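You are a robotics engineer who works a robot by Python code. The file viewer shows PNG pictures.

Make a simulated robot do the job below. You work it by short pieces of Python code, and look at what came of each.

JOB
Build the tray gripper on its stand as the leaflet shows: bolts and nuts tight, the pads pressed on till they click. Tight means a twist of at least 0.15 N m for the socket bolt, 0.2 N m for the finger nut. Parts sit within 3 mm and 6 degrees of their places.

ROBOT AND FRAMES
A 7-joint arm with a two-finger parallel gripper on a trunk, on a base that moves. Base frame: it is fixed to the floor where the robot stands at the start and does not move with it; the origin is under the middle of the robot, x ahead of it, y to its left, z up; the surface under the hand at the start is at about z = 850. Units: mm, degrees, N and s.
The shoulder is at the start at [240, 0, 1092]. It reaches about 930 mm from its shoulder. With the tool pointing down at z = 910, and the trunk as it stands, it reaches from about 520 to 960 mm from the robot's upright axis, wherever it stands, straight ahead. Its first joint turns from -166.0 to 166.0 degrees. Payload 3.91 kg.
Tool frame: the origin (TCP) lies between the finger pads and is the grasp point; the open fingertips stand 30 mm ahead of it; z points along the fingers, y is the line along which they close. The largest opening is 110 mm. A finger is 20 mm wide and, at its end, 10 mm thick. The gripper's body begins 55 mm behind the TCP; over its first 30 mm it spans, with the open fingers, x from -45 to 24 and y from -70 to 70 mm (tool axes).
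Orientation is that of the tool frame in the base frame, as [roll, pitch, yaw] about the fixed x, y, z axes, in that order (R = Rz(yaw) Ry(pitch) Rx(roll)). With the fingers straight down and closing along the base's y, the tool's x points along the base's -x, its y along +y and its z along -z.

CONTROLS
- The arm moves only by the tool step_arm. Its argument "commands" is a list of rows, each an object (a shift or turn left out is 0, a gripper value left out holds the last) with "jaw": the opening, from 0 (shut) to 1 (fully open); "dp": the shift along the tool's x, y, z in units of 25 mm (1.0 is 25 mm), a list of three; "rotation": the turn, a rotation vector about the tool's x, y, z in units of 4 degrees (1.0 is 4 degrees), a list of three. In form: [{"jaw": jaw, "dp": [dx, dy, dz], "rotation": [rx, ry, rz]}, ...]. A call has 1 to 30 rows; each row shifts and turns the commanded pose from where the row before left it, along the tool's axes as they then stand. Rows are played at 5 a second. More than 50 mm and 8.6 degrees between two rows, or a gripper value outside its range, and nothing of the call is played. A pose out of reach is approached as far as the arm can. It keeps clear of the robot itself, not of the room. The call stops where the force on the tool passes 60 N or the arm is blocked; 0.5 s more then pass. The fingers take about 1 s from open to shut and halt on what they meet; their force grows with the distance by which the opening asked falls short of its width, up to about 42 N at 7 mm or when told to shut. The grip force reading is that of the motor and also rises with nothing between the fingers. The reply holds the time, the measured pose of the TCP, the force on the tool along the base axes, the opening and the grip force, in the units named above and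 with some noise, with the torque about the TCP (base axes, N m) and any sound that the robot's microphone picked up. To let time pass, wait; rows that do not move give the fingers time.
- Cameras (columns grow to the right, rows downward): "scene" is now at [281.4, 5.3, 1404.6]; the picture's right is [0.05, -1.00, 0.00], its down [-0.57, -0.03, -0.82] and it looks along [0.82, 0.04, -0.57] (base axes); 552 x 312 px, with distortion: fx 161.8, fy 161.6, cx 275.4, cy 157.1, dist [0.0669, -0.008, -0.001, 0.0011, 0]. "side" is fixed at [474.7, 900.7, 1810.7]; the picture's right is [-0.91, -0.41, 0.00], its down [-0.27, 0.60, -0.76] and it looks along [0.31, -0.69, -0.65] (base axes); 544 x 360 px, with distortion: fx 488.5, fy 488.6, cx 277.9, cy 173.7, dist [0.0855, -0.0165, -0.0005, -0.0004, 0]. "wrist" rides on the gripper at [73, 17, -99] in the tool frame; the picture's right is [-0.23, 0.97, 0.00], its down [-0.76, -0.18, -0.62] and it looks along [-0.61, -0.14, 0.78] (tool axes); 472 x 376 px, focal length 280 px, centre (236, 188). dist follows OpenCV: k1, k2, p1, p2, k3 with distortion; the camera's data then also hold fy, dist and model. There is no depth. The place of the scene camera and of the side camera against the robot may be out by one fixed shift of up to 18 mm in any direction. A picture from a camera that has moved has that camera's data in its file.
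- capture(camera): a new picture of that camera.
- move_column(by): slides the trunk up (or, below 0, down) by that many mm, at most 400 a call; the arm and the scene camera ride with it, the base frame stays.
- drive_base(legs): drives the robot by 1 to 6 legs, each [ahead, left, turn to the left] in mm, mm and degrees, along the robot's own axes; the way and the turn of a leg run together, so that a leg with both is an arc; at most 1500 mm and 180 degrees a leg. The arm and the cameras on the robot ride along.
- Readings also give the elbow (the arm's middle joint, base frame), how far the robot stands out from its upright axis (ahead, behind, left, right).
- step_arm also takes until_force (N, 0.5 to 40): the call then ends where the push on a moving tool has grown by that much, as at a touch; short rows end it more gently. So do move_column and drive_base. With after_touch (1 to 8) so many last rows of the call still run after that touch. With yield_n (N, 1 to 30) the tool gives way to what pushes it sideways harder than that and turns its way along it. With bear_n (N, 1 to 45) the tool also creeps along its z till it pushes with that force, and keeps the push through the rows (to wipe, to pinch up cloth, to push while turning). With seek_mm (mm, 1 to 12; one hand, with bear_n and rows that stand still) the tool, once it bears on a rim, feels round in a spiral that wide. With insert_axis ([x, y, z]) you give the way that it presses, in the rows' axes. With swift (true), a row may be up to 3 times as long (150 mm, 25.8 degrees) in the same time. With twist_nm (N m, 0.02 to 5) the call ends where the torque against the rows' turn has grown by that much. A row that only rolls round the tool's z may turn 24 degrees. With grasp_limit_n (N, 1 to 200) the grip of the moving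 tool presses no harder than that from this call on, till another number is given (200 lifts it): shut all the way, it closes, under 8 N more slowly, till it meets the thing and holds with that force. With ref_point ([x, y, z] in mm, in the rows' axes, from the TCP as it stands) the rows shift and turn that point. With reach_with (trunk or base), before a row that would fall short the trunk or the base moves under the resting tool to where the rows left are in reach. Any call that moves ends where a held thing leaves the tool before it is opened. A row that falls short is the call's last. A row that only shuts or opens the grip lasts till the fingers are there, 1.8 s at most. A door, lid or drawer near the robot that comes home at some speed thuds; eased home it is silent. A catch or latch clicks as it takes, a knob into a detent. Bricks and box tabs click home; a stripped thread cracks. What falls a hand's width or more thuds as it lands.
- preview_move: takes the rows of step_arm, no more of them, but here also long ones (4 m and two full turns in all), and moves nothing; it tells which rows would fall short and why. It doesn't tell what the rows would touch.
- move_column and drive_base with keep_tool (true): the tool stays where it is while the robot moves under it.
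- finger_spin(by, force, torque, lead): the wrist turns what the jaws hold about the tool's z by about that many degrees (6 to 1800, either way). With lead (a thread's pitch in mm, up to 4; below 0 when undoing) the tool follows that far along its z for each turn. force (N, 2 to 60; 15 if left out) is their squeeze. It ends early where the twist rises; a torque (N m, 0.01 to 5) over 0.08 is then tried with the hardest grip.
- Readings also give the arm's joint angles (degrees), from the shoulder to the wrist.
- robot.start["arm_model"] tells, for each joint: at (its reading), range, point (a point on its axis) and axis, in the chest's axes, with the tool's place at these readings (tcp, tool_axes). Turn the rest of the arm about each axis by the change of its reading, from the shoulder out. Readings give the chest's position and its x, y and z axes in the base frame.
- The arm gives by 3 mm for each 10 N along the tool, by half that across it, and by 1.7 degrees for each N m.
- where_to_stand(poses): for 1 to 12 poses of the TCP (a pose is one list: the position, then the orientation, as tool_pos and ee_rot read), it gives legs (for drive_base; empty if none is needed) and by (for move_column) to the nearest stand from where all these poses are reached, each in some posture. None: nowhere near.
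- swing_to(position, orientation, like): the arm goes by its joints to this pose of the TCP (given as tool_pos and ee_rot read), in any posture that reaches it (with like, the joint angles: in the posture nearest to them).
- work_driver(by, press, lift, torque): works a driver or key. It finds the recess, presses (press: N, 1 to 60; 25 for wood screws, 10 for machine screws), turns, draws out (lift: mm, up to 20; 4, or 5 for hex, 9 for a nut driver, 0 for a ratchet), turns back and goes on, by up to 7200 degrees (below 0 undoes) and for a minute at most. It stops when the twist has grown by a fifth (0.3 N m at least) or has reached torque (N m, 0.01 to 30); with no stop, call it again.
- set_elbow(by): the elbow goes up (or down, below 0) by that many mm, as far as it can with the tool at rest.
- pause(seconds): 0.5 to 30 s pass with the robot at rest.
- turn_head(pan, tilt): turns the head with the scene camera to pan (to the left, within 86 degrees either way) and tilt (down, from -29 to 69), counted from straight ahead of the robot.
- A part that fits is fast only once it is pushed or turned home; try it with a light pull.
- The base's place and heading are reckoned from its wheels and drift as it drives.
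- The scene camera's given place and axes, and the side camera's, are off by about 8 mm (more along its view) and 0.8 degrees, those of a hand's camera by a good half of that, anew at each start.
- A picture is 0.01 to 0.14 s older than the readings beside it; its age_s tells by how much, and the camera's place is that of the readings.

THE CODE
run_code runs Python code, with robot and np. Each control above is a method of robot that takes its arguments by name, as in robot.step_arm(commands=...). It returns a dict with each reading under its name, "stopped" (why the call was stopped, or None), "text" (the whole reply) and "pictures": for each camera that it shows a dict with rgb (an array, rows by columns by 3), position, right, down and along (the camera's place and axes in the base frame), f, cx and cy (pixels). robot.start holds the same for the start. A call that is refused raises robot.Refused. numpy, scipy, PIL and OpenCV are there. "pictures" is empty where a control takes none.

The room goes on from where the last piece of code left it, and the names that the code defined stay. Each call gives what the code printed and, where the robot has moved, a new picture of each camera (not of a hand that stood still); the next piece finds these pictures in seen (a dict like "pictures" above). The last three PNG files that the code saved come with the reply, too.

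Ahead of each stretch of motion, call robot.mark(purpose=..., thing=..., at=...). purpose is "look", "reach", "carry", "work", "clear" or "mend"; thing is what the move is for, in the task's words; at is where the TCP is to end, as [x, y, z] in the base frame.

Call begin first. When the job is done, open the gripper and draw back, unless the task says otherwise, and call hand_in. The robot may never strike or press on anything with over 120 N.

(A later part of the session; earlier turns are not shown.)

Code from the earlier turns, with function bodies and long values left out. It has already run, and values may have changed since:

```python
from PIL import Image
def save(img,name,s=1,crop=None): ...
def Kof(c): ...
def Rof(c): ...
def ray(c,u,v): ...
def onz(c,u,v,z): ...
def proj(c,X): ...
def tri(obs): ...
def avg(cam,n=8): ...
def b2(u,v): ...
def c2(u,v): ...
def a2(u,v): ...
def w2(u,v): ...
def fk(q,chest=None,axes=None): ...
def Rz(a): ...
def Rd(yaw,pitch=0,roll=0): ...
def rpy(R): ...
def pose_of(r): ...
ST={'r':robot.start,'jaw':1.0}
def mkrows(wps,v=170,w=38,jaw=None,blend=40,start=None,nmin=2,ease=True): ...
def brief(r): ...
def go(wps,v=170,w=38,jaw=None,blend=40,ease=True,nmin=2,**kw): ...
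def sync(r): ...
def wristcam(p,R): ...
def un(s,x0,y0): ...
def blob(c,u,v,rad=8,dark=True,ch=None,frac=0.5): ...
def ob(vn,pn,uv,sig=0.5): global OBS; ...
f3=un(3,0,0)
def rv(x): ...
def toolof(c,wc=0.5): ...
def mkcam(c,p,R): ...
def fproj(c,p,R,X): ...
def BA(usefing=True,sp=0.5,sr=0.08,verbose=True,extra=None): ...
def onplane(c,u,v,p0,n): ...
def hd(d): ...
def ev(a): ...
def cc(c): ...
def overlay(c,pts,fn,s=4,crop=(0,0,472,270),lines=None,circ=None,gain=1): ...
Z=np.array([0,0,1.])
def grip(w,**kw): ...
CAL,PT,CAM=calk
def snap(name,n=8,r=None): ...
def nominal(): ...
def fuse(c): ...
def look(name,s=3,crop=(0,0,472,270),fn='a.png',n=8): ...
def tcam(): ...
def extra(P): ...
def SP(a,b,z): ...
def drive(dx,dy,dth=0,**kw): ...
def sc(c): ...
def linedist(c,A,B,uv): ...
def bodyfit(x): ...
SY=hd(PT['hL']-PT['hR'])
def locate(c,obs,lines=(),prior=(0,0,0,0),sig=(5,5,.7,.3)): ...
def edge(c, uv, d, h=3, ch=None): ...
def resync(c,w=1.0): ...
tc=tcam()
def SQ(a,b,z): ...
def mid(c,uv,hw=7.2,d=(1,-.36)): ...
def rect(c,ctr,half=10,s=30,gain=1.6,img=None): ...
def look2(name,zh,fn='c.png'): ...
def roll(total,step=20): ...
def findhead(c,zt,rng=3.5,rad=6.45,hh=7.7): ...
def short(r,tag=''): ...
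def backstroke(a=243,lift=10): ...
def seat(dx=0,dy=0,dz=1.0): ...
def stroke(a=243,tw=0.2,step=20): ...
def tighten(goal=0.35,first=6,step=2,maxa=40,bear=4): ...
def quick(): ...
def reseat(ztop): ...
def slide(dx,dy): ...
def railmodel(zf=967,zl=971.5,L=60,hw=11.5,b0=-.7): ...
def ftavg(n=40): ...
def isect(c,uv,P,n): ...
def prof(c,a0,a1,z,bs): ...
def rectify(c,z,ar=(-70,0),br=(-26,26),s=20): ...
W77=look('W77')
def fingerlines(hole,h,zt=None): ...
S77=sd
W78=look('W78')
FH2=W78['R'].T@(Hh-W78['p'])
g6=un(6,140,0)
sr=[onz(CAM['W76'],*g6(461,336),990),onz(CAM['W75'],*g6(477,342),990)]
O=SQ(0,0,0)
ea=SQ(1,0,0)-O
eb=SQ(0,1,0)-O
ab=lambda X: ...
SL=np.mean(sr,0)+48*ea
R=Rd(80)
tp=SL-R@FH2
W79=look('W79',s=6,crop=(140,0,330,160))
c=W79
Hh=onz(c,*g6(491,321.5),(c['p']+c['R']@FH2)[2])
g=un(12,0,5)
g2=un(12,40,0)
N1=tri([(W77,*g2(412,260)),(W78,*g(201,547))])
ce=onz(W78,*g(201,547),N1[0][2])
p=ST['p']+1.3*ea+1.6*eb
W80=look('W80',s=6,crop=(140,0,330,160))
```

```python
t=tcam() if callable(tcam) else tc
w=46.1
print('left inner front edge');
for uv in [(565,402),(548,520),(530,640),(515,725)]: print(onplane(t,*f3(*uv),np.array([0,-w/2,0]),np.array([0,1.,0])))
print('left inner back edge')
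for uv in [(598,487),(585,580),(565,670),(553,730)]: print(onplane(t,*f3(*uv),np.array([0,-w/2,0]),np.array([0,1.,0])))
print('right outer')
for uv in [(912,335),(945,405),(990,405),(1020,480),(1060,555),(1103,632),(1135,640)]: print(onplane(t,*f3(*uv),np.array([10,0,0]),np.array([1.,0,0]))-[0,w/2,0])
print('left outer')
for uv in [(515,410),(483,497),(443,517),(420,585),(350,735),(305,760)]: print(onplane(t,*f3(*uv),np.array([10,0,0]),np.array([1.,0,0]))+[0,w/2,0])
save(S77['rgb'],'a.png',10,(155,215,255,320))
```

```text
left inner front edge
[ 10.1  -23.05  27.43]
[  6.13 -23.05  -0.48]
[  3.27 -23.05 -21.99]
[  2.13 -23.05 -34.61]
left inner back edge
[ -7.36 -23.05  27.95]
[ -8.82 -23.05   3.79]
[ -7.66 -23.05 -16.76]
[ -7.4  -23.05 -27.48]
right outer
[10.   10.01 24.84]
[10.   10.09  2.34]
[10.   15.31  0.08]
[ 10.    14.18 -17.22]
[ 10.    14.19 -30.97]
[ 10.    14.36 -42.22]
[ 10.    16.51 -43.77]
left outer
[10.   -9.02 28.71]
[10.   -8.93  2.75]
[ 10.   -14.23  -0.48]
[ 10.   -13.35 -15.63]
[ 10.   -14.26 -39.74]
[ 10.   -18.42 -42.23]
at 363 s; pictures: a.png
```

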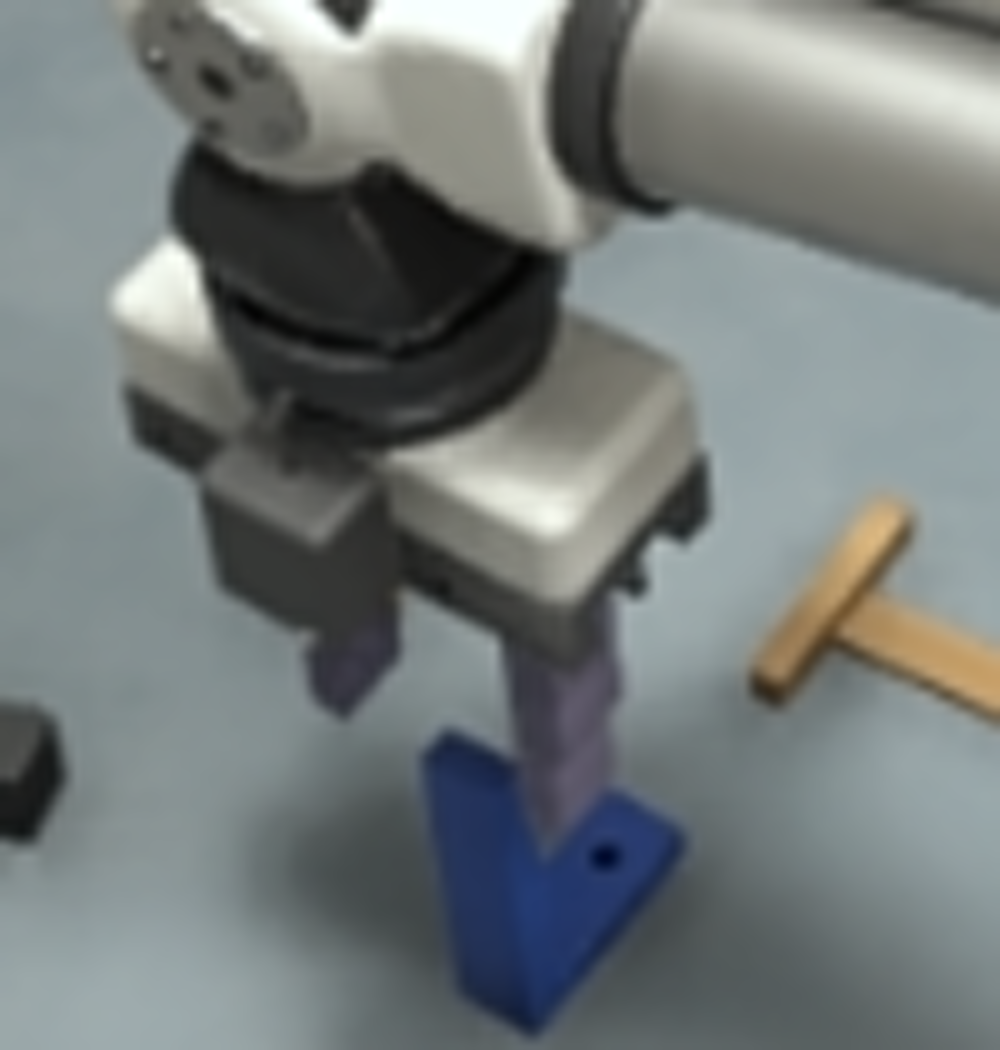

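```python
print('left stud',ab(onz(W80,*g6(487,363),990)))
resync(W80,0.7)
p=ST['p'].copy()
robot.mark(purpose='clear',thing='left finger',at=[float(x) for x in p+45*ev(80)+12*Z])
grip(42)
NUT1=N1[0].copy()
robot.mark(purpose='reach',thing='first finger nut',at=[float(NUT1[0]),float(NUT1[1]),882])
r=go([(p+50*ev(80)+12*Z,Rd(80),120),([880,280,1010],Rd(42)),([NUT1[0]-3,NUT1[1]-1,930],Rd(12)),([NUT1[0],NUT1[1],908],Rd(10),70)],v=170,w=36)
W81=look('W81')
overlay(W81,[NUT1],'a.png',s=6,crop=(130,40,360,200),circ=[(NUT1,12.8),(NUT1,3.2)])
```

```text
left stud [ 23.85  -0.53 990.  ]
t 364.1 pos [748.6, 132.8, 1034.1] rot [-179.7, -0.1, -100.1] F [-0.3, -0.7, 0.6] T [0.01, -0.03, -0.01] w 42.1 g 0.0 
  q [-75.9, 105.8, 83.7, 125.4, -106.3, -85.6, -129.5] elb [487.2, 383.0, 1254.3] base [133.4, 57.1, 0.3] chest z 1152.2 stopped: None
  >> mean force: [0.17, -0.01, 0.07]
  >> joints allow a turn about the tool's z of: [300.0, -40.0]
t 367.7 pos [962.8, 310.7, 907.6] rot [180.0, 0.0, -169.7] F [-0.2, 0.7, -0.8] T [-0.03, 0.0, -0.01] w 42.1 g 0.0 
  q [-55.6, 89.0, 95.0, 65.5, -91.2, -85.0, -20.1] elb [602.3, 336.5, 1142.8] base [133.4, 57.1, 0.3] chest z 1153.9 stopped: None
  >> joints allow a turn about the tool's z of: [190.0, -150.0]
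  err [-2.4   1.08 -0.4 ] [0.  0.  0.3]
W81 tool fused [962.48 310.34 907.55] vs cmd [-2.72  0.72 -0.45] [-0.01 -0.04  0.33] reading-fused [0.32 0.36 0.05]
at 368 s; pictures: scene, wrist, side, a.png
```

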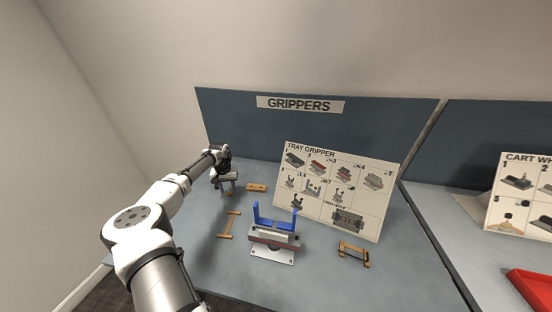

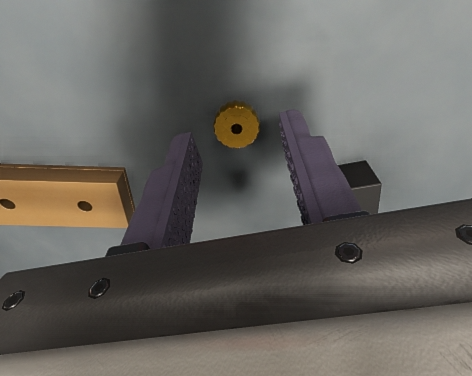

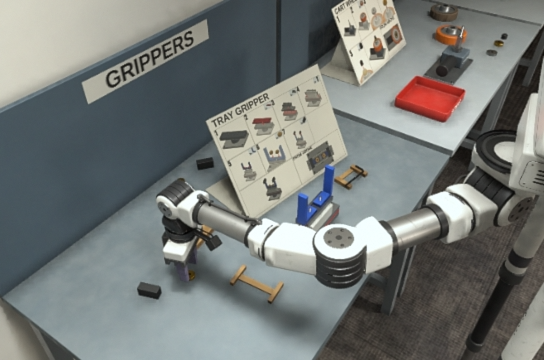

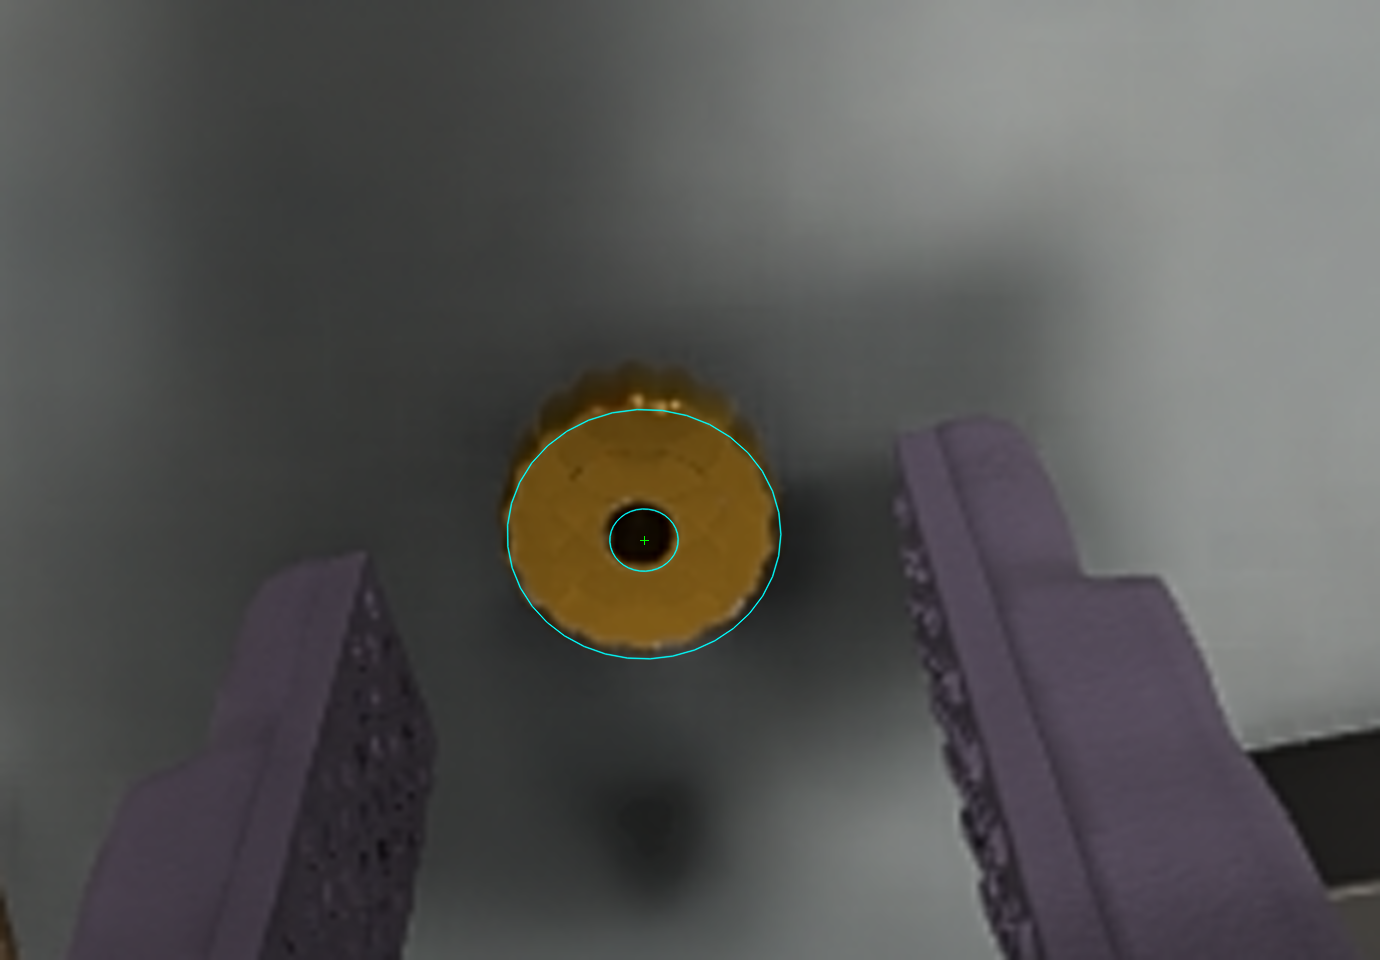

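```python
gq=un(6,130,40);g=un(12,0,5);g2=un(12,40,0)
N1=tri([(W77,*g2(412,260)),(W78,*g(201,547)),(W81,*gq(640.5,534))]);print(N1)
NUT1=onz(W81,*gq(640.5,534),860.9);print(NUT1)
S81=avg('side',16);C81=avg('scene',16)
resync(W81)
r=go([([NUT1[0],NUT1[1],896],Rd(10.2)),([NUT1[0],NUT1[1],882.3],Rd(10.2))],v=40,blend=8)
r=grip(0)
W82=look('W82')
X=W82['p']+W82['R']@np.array([0,0,W82['p'][2]-860.9])
overlay(W82,[X],'a.png',s=6,crop=(130,80,360,240),circ=[(X,12.8),(X,3.2)])
save(S81['rgb'],'b.png',12,(275,155,375,245))
```

```text
(array([964.21, 309.58, 862.65]), [array([ 0.36, -0.22]), array([-0.27, -0.33]), array([0.36, 0.48])])
[964.79 309.36 860.9 ]
t 369.1 pos [965.9, 310.7, 882.0] rot [-180.0, 0.1, -170.1] F [-0.3, -0.3, -0.4] T [0.02, 0.01, -0.02] w 42.1 g 0.1 
  q [-54.7, 86.7, 95.7, 63.8, -89.5, -83.4, -19.0] elb [606.9, 331.4, 1128.9] base [133.4, 57.1, 0.3] chest z 1153.8 stopped: None
  >> joints allow a turn about the tool's z of: [190.0, -150.0]
  err [ 1.11  1.34 -0.3 ] [ 0.02 -0.1  -0.3 ]
t 370.2 pos [966.0, 310.5, 881.9] rot [-180.0, 0.1, -170.1] F [0.1, -0.6, 0.2] T [0.02, 0.0, 0.04] w 24.4 g 42.1 
  q [-54.7, 86.7, 95.7, 63.8, -89.5, -83.4, -19.0] elb [606.9, 331.4, 1128.9] base [133.4, 57.1, 0.3] chest z 1153.8 stopped: None
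  >> mean force: [-0.04, 0.02, 0.22]
  >> joints allow a turn about the tool's z of: [190.0, -150.0]
W82 tool fused [966.36 309.98 881.77] vs cmd [ 1.56  0.62 -0.53] [ 0.02 -0.02 -0.34] reading-fused [-0.36  0.52  0.13]
at 370 s; pictures: scene, wrist, side, a.png, b.png
```

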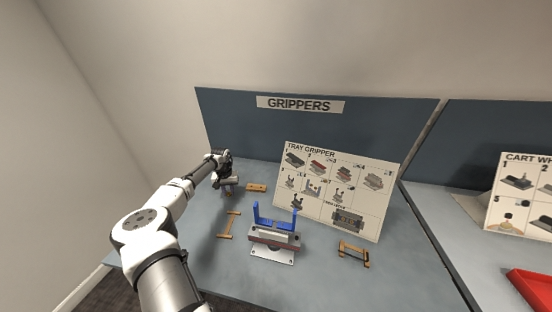

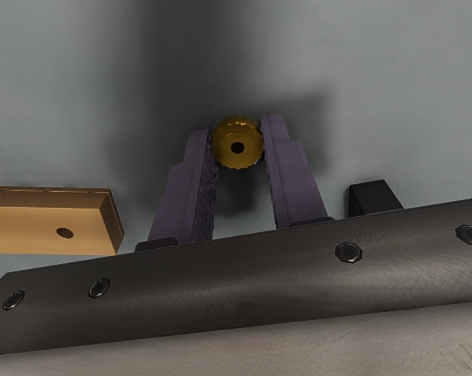

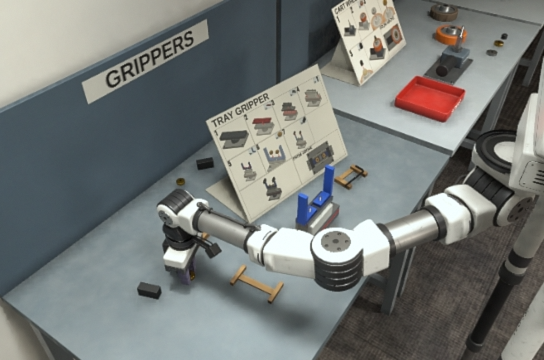

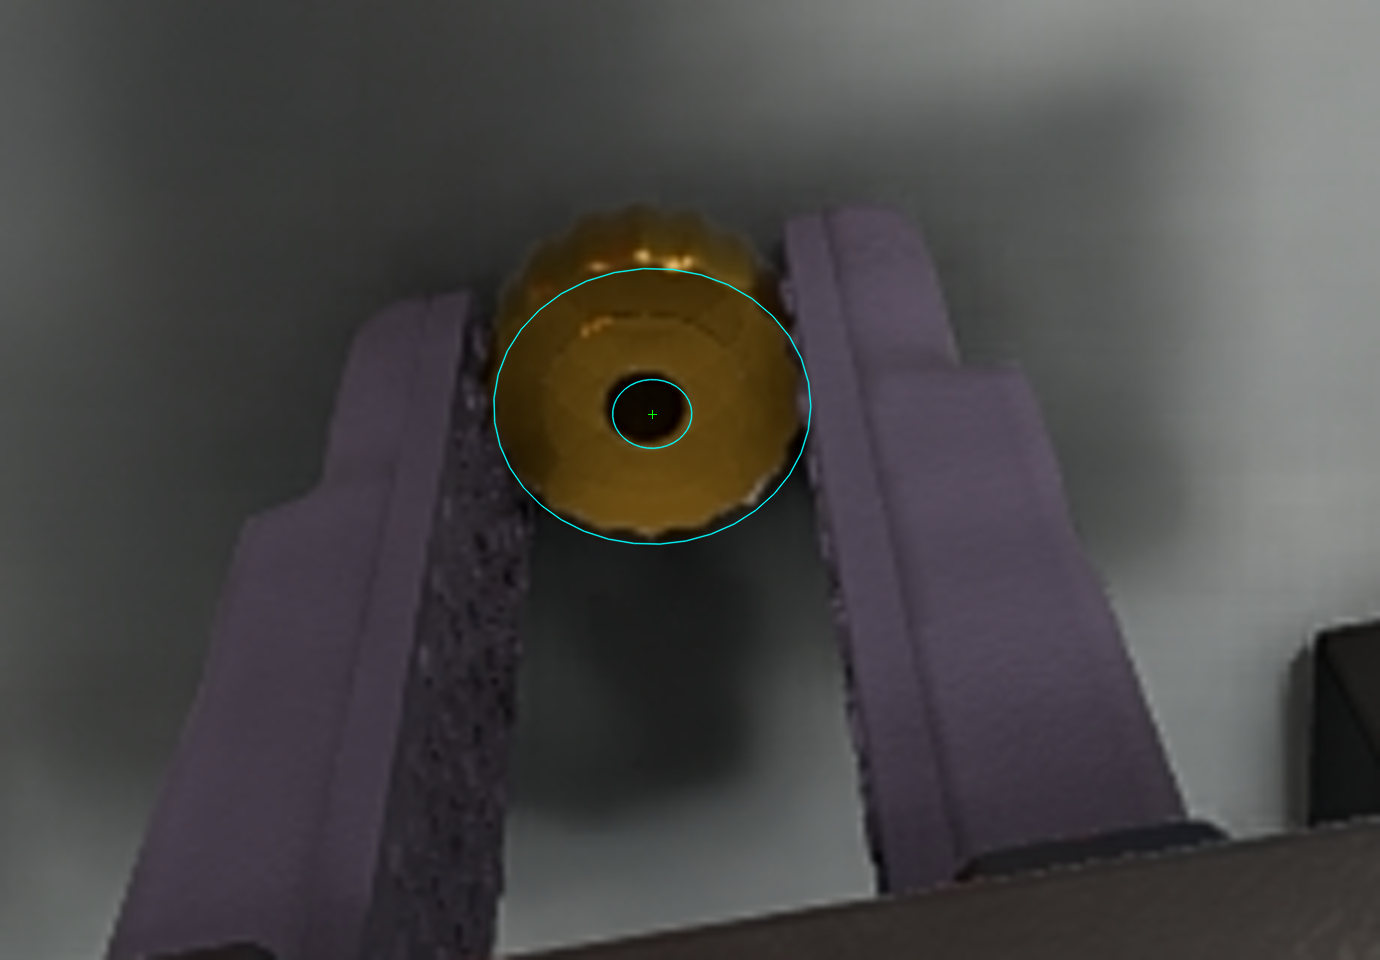

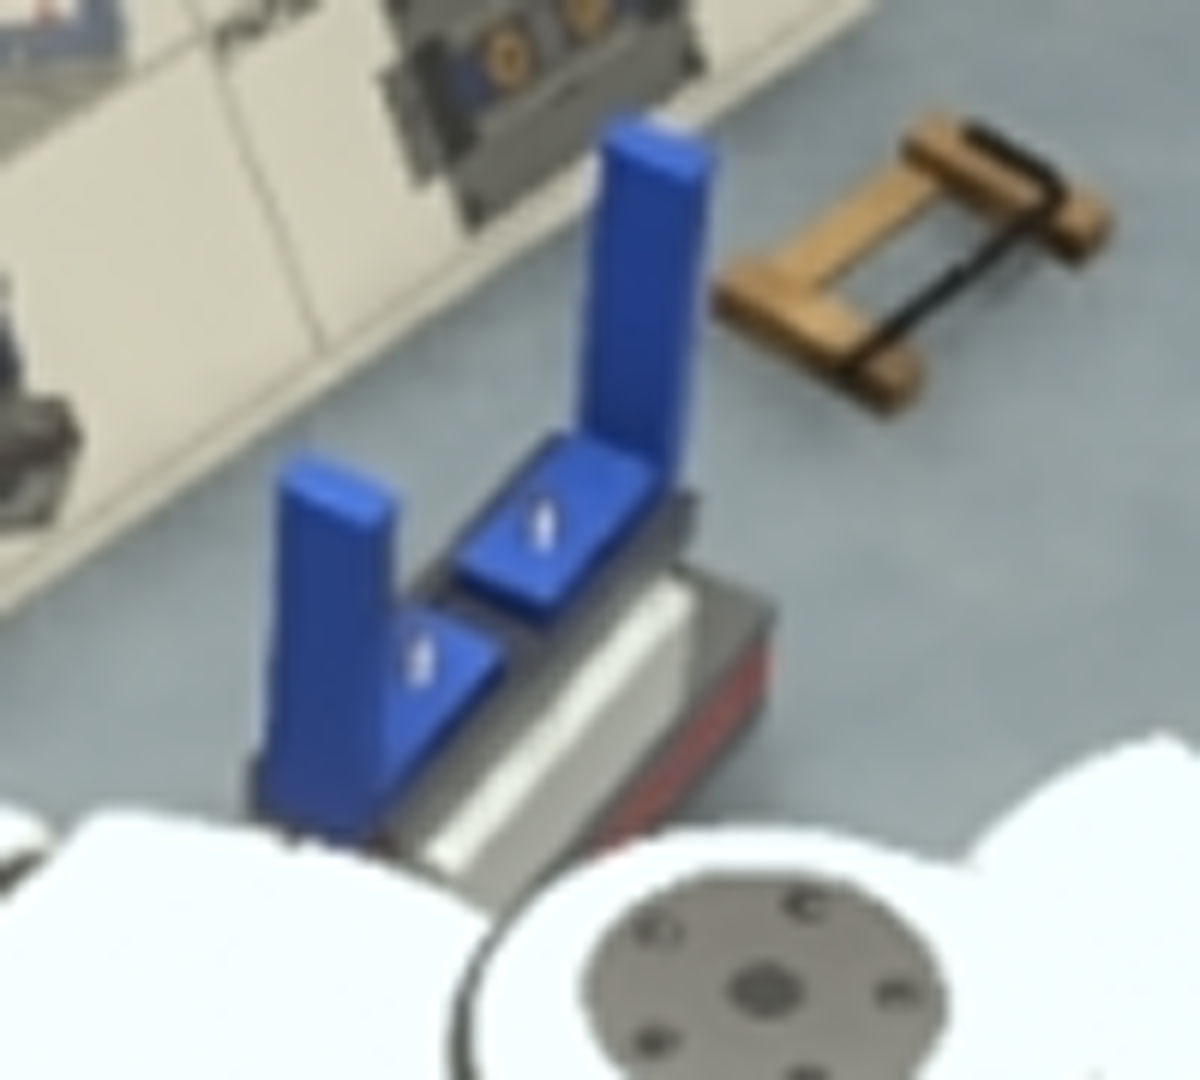

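```python
gq=un(6,130,80)
NH=W82['R'].T@(onz(W82,*gq(645,406),860.9)-W82['p']);print('NH',NH)
SL=SQ(23.7,-.4,990)
R=Rd(-60)
tp=SL-R@NH;tp[2]=1025.5
robot.mark(purpose='carry',thing='first finger nut onto the left stud',at=[float(tp[0]),float(tp[1]),1019])
resync(W82,0.5);p=ST['p'].copy()
r=go([(p+[-2,-3,35],None,100),([850,140,1040],Rd(-35)),(SQ(20,-42,1040),Rd(-56),130),(tp+[2,-.5,5],R,80),(tp,R,30)],v=170,blend=35)
W83=look('W83')
def standlines(da=0,db=0):
    return fingerlines(SQ(23.7+da,-.4+db,977.7),SY)+fingerlines(SQ(-24.3+da,-.4+db,977.7),SY+180)
overlay(W83,[SL],'a.png',s=5,crop=(100,0,400,240),lines=standlines())
```

```text
NH [ 0.84 -0.36 20.87]
t 374.3 pos [744.7, 96.8, 1025.7] rot [-179.9, -0.3, 120.0] F [-0.8, -0.5, -0.5] T [-0.01, 0.04, 0.02] w 24.4 g 41.4 
  q [-69.9, 96.7, 80.4, 127.1, -101.3, -93.8, 2.0] elb [524.1, 381.5, 1200.8] base [133.4, 57.1, 0.3] chest z 1155.3 stopped: None
  >> joints allow a turn about the tool's z of: [170.0, -180.0]
  err [ 1.46 -0.61  0.2 ] [0.21 0.24 0.  ]
W83 tool fused [ 744.78   96.55 1026.18] vs cmd [ 1.54 -0.86  0.68] [0.17 0.23 0.01] reading-fused [-0.08  0.25 -0.48]
at 374 s; pictures: scene, wrist, side, a.png
```

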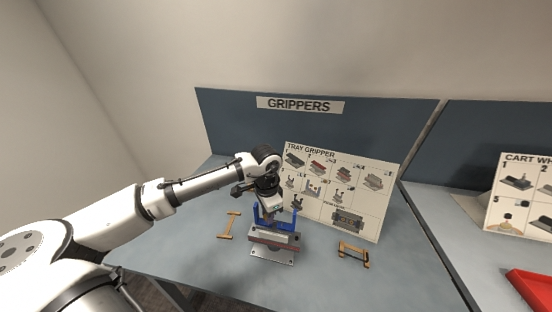

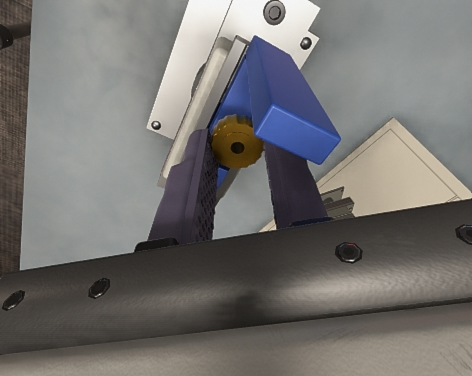

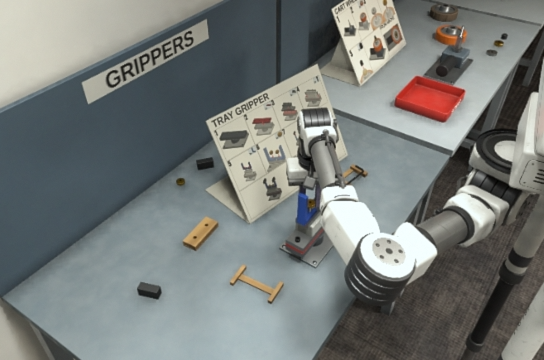

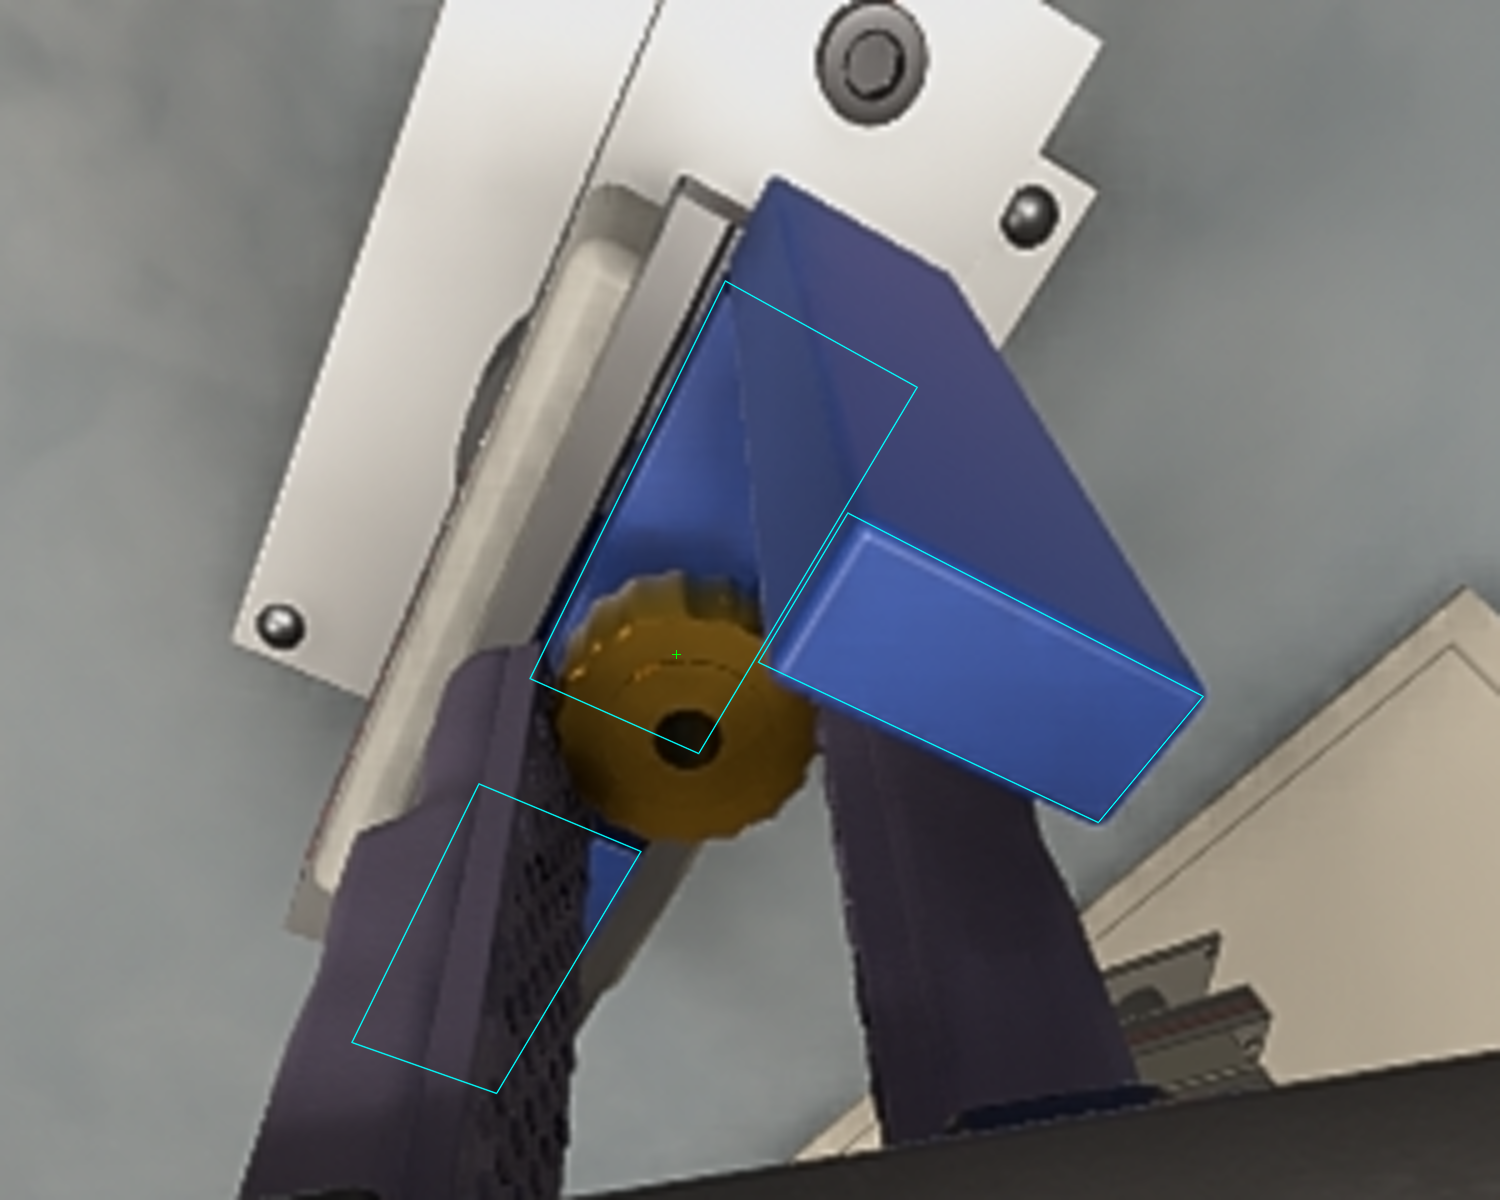

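```python
gq=un(5,100,0)
print([ab(onz(W83,*gq(*uv),972)) for uv in [(729,224),(598,505),(685,196),(500,605)]])
nb=W83['p']+W83['R']@(NH+[0,0,10.3]);print('nut bottom',ab(nb))
resync(W83,0.65)
r=go([([tp[0],tp[1],1023.5],R,8),([tp[0],tp[1],1008],R,10)],v=10,blend=1,until_force=4)
W84=look('W84')
nb=W84['p']+W84['R']@(NH+[0,0,10.3]);print('nut bottom',ab(nb))
overlay(W84,[SL],'a.png',s=5,crop=(100,0,400,240),lines=standlines())
```

```text
[array([ 59.33,  11.88, 972.  ]), array([ 27.82,  11.49, 972.  ]), array([ 59.58,  16.86, 972.  ]), array([ 11.86,  16.65, 972.  ])]
nut bottom [ 23.19  -1.93 995.01]
t 376.1 pos [742.0, 98.8, 1021.0] rot [-180.0, -0.3, 120.2] F [-0.3, 0.1, 0.7] T [0.01, 0.0, 0.02] w 24.4 g 41.8 
  q [-70.2, 96.3, 80.8, 127.6, -100.6, -93.7, 1.9] elb [520.3, 383.5, 1198.4] base [133.4, 57.1, 0.3] chest z 1155.3 stopped: stopped in row 7: the force on the tool changed by as much as was asked; the commanded pose now lies on the row's line, as far along as the tool got
  >> joints allow a turn about the tool's z of: [170.0, -180.0]
  >> stopped in row 7: the force on the tool changed by as much as was asked; the commanded pose now lies on the row's line, as far along as the tool got
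  err [-1.24  1.39 13.  ] [0.26 0.15 0.2 ]
W84 tool fused [ 742.58   97.67 1021.54] vs cmd [ 0.58 -1.13  0.54] [-0.06  0.01 -0.05] reading-fused [-0.58  1.13 -0.54]
nut bottom [ 23.92   0.4  990.37]
at 376 s; pictures: scene, wrist, side, a.png
```

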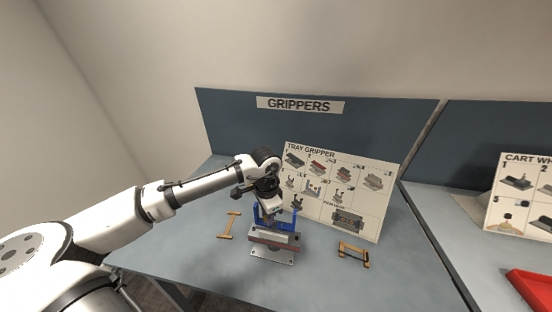

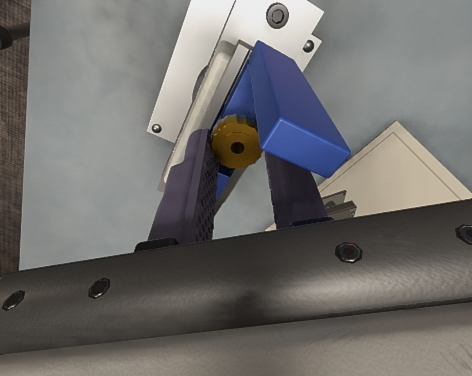

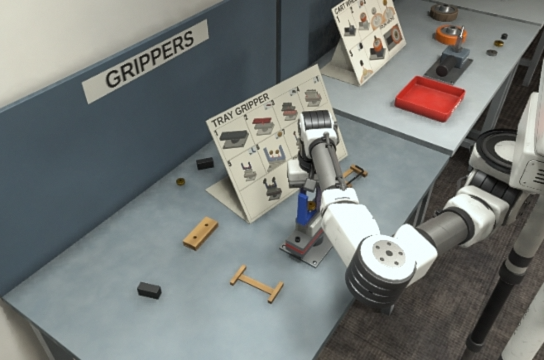

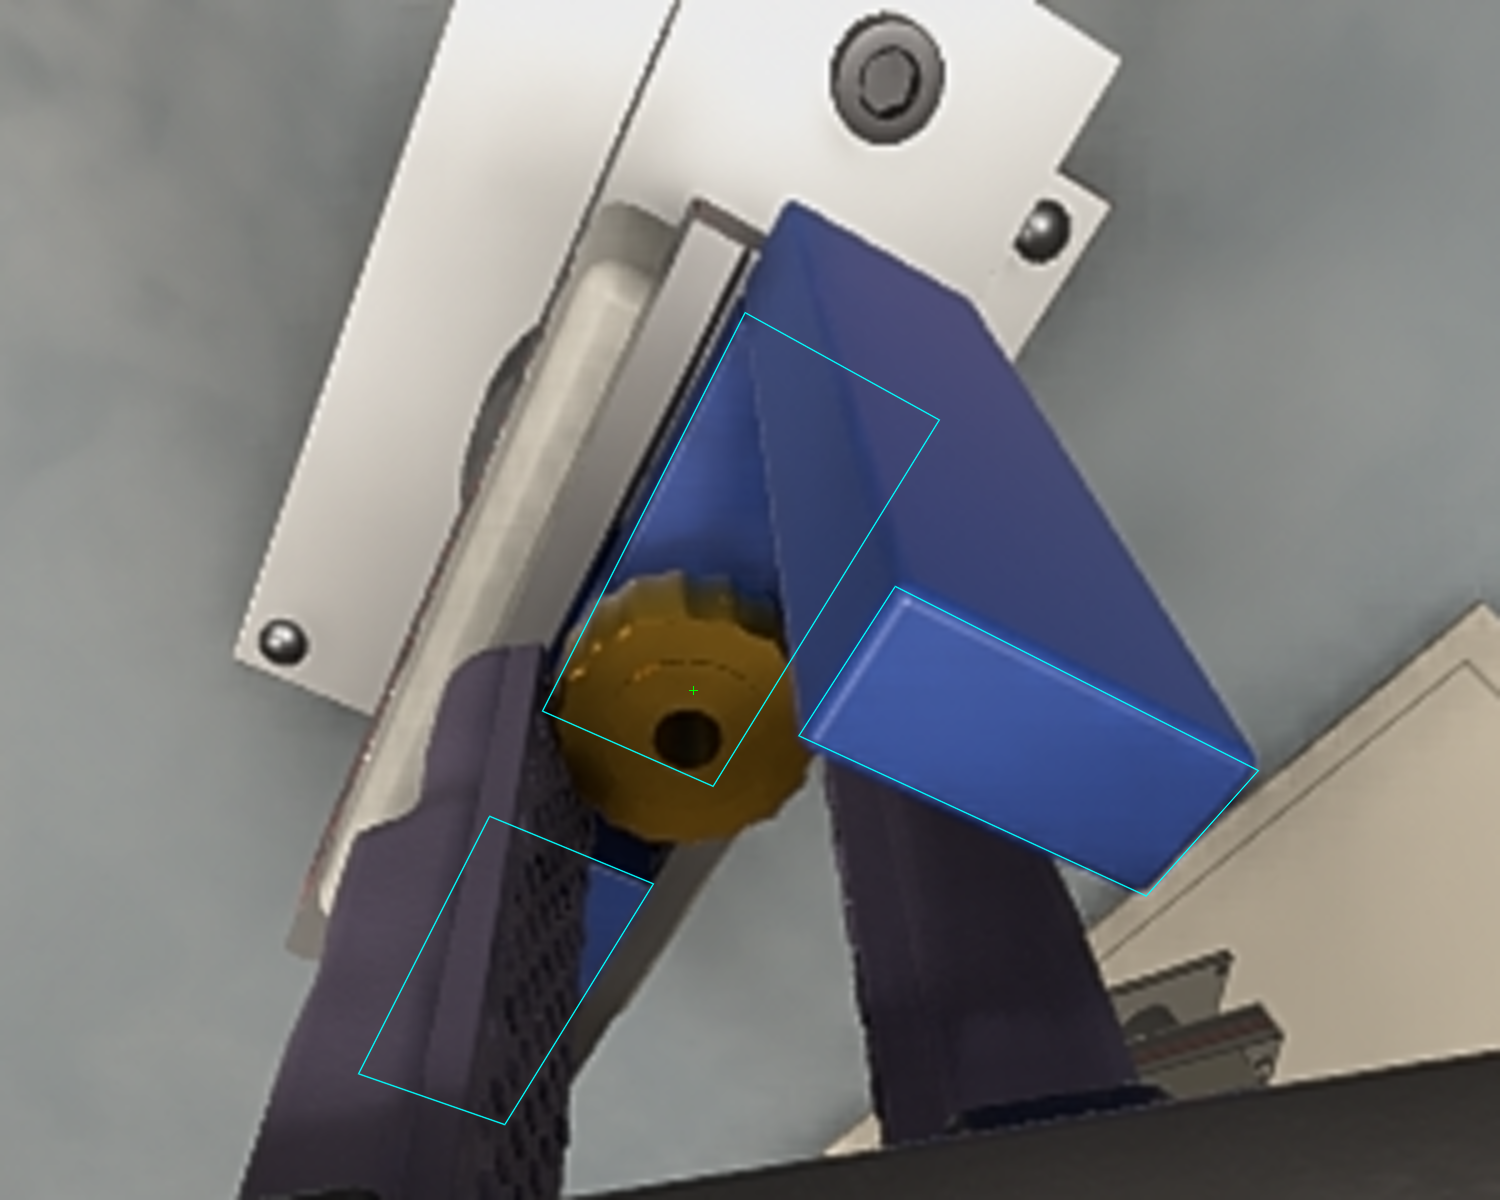

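```python
print([ab(onz(W84,*gq(*uv),972)) for uv in [(744,249),(607,535),(699,221),(510,630)]])
d=W84['R'].T@(-1.1*eb-0.2*ea)
rows=[{'dp':[float(d[0]/75),float(d[1]/75),0]}]*3+[{'dp':[0,0,0]}]*3
r=short(robot.step_arm(commands=rows,bear_n=4),'seat');print([l for l in r['text'].split('\n') if 'mean' in l])
W85=look('W85')
nb=W85['p']+W85['R']@(NH+[0,0,10.3]);print('nut bottom',ab(nb))
overlay(W85,[SL],'a.png',s=5,crop=(100,0,400,240),lines=standlines())
```

```text
[array([ 59.53,  12.49, 972.  ]), array([ 27.66,  12.08, 972.  ]), array([ 59.73,  17.48, 972.  ]), array([ 12.47,  17.15, 972.  ])]
seat t 377.8 [743.2, 97.6, 1020.4] yaw -59.8 F [0.9, -1.3, 0.1] T [-0.07, -0.01, 0.01] w 24.4 q67 [-93.5, 1.8] elbz 1199.3  
['mean force: [0.32, -0.56, 1.54]']
W85 tool fused [ 743.55   96.57 1020.72] vs cmd [ 0.35 -1.03  0.32] [ 0.02  0.08 -0.09] reading-fused [-0.35  1.03 -0.32]
nut bottom [ 23.    -0.73 989.56]
at 378 s; pictures: scene, wrist, side, a.png
```

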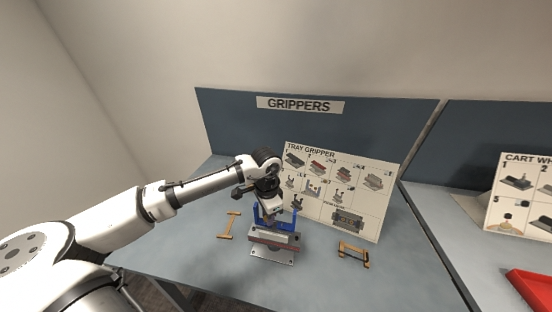

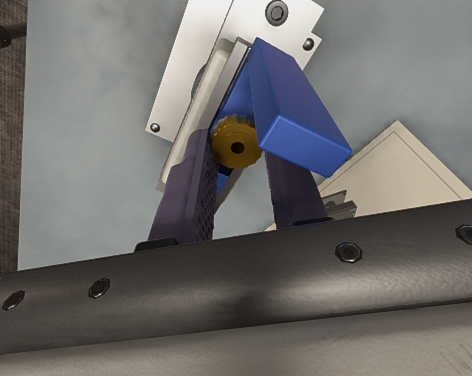

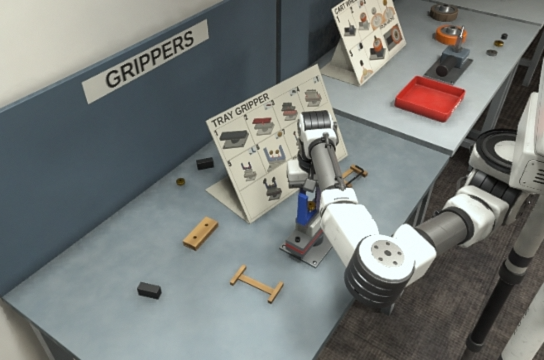

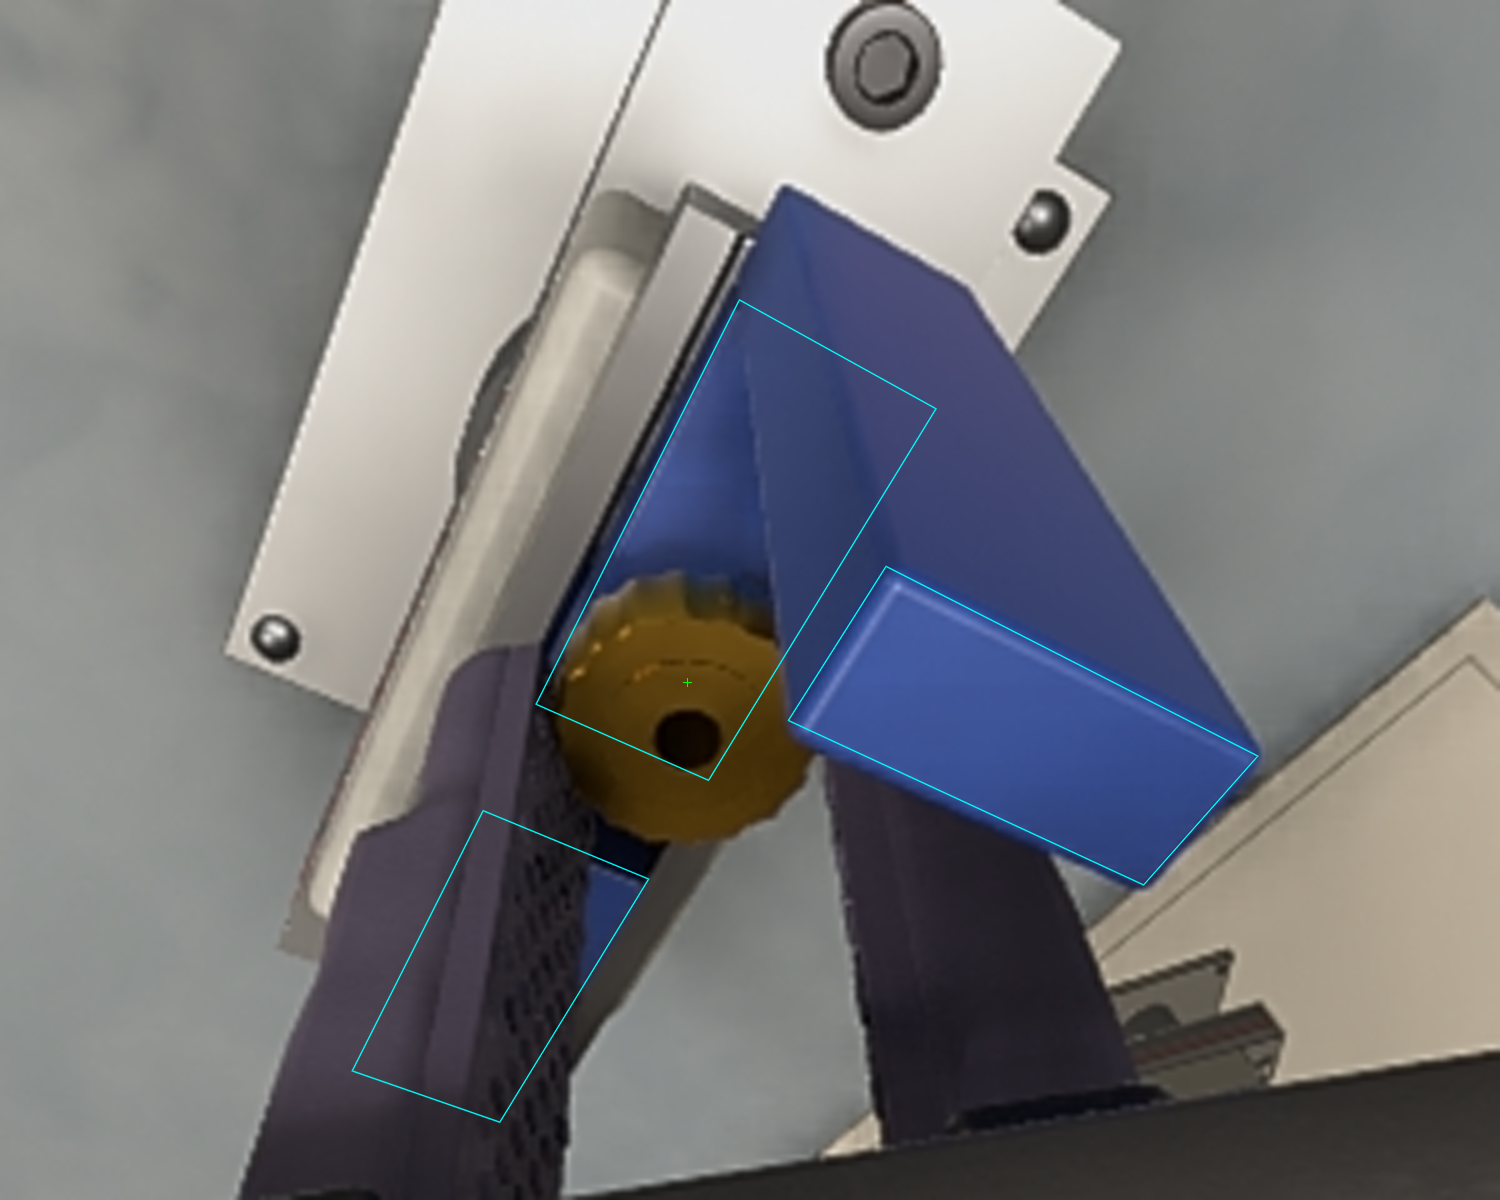

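```python
r=short(robot.step_arm(commands=[{'dp':[0,0,0]}]*5,bear_n=4),'seat');print([l for l in r['text'].split('\n') if 'mean' in l])
W86=look('W86')
nb=W86['p']+W86['R']@(NH+[0,0,10.3]);print('nut bottom',ab(nb))
overlay(W86,[SL],'a.png',s=5,crop=(100,0,400,240),lines=standlines())
```

```text
seat t 379.0 [743.3, 96.4, 1013.2] yaw -60.0 F [0.0, -1.0, -0.9] T [-0.08, -0.07, 0.01] w 24.4 q67 [-93.1, 1.7] elbz 1196.9  
['mean force: [0.89, -1.02, -0.28]']
W86 tool fused [ 743.81   95.84 1013.09] vs cmd [ 0.51 -0.56 -0.11] [-0.02 -0.01  0.04] reading-fused [-0.51  0.56  0.11]
nut bottom [ 22.25  -1.17 981.92]
at 379 s; pictures: scene, wrist, side, a.png
```

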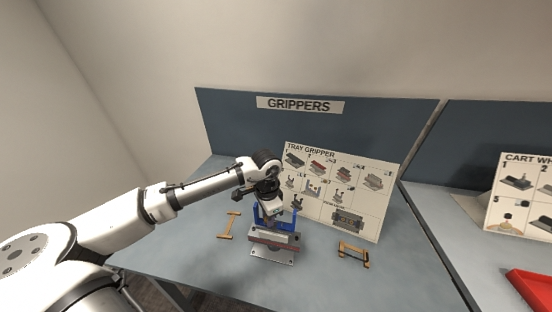

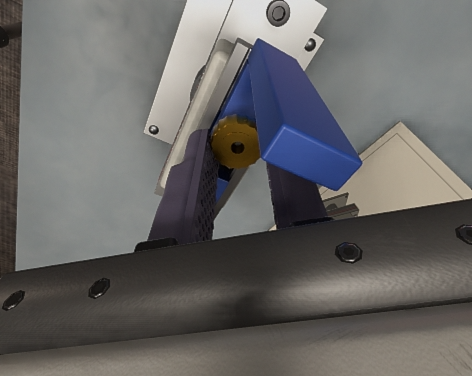

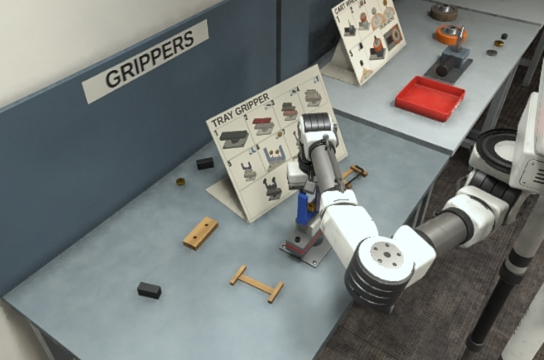

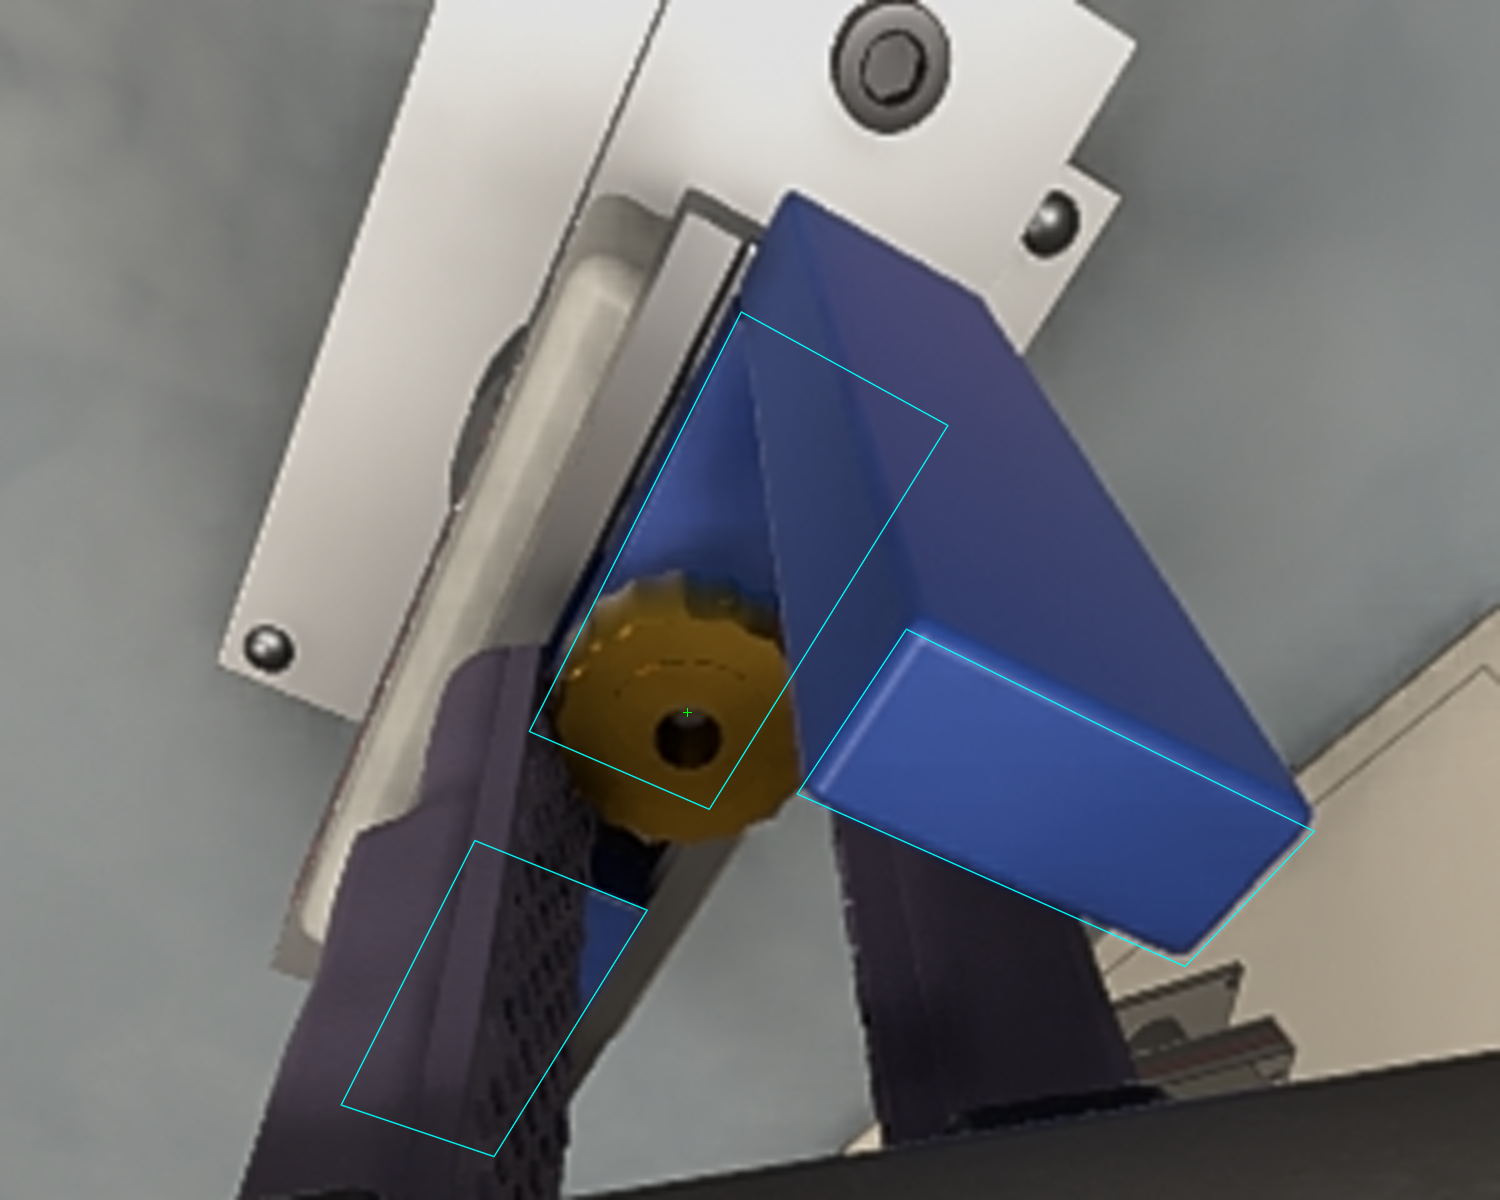

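```python
robot.mark(purpose='work',thing='turn the first finger nut tight',at=[743.5,96.5,1009])
r=short(robot.step_arm(commands=roll(80,12),bear_n=3,twist_nm=0.15,ref_point=[float(NH[0]),float(NH[1]),26]),'turn')
W87=look('W87',s=4,crop=(100,0,400,270))
```

```text
turn t 381.0 [740.9, 96.1, 1013.1] yaw -139.8 F [-3.9, -0.5, 4.0] T [-0.02, 0.04, 0.05] w 24.4 q67 [-100.0, 80.5] elbz 1152.4  
W87 tool fused [ 740.06   95.79 1013.51] vs cmd [-0.84 -0.31  0.41] [ 0.01  0.01 -0.  ] reading-fused [ 0.84  0.31 -0.41]
at 381 s; pictures: scene, wrist, side, a.png
```

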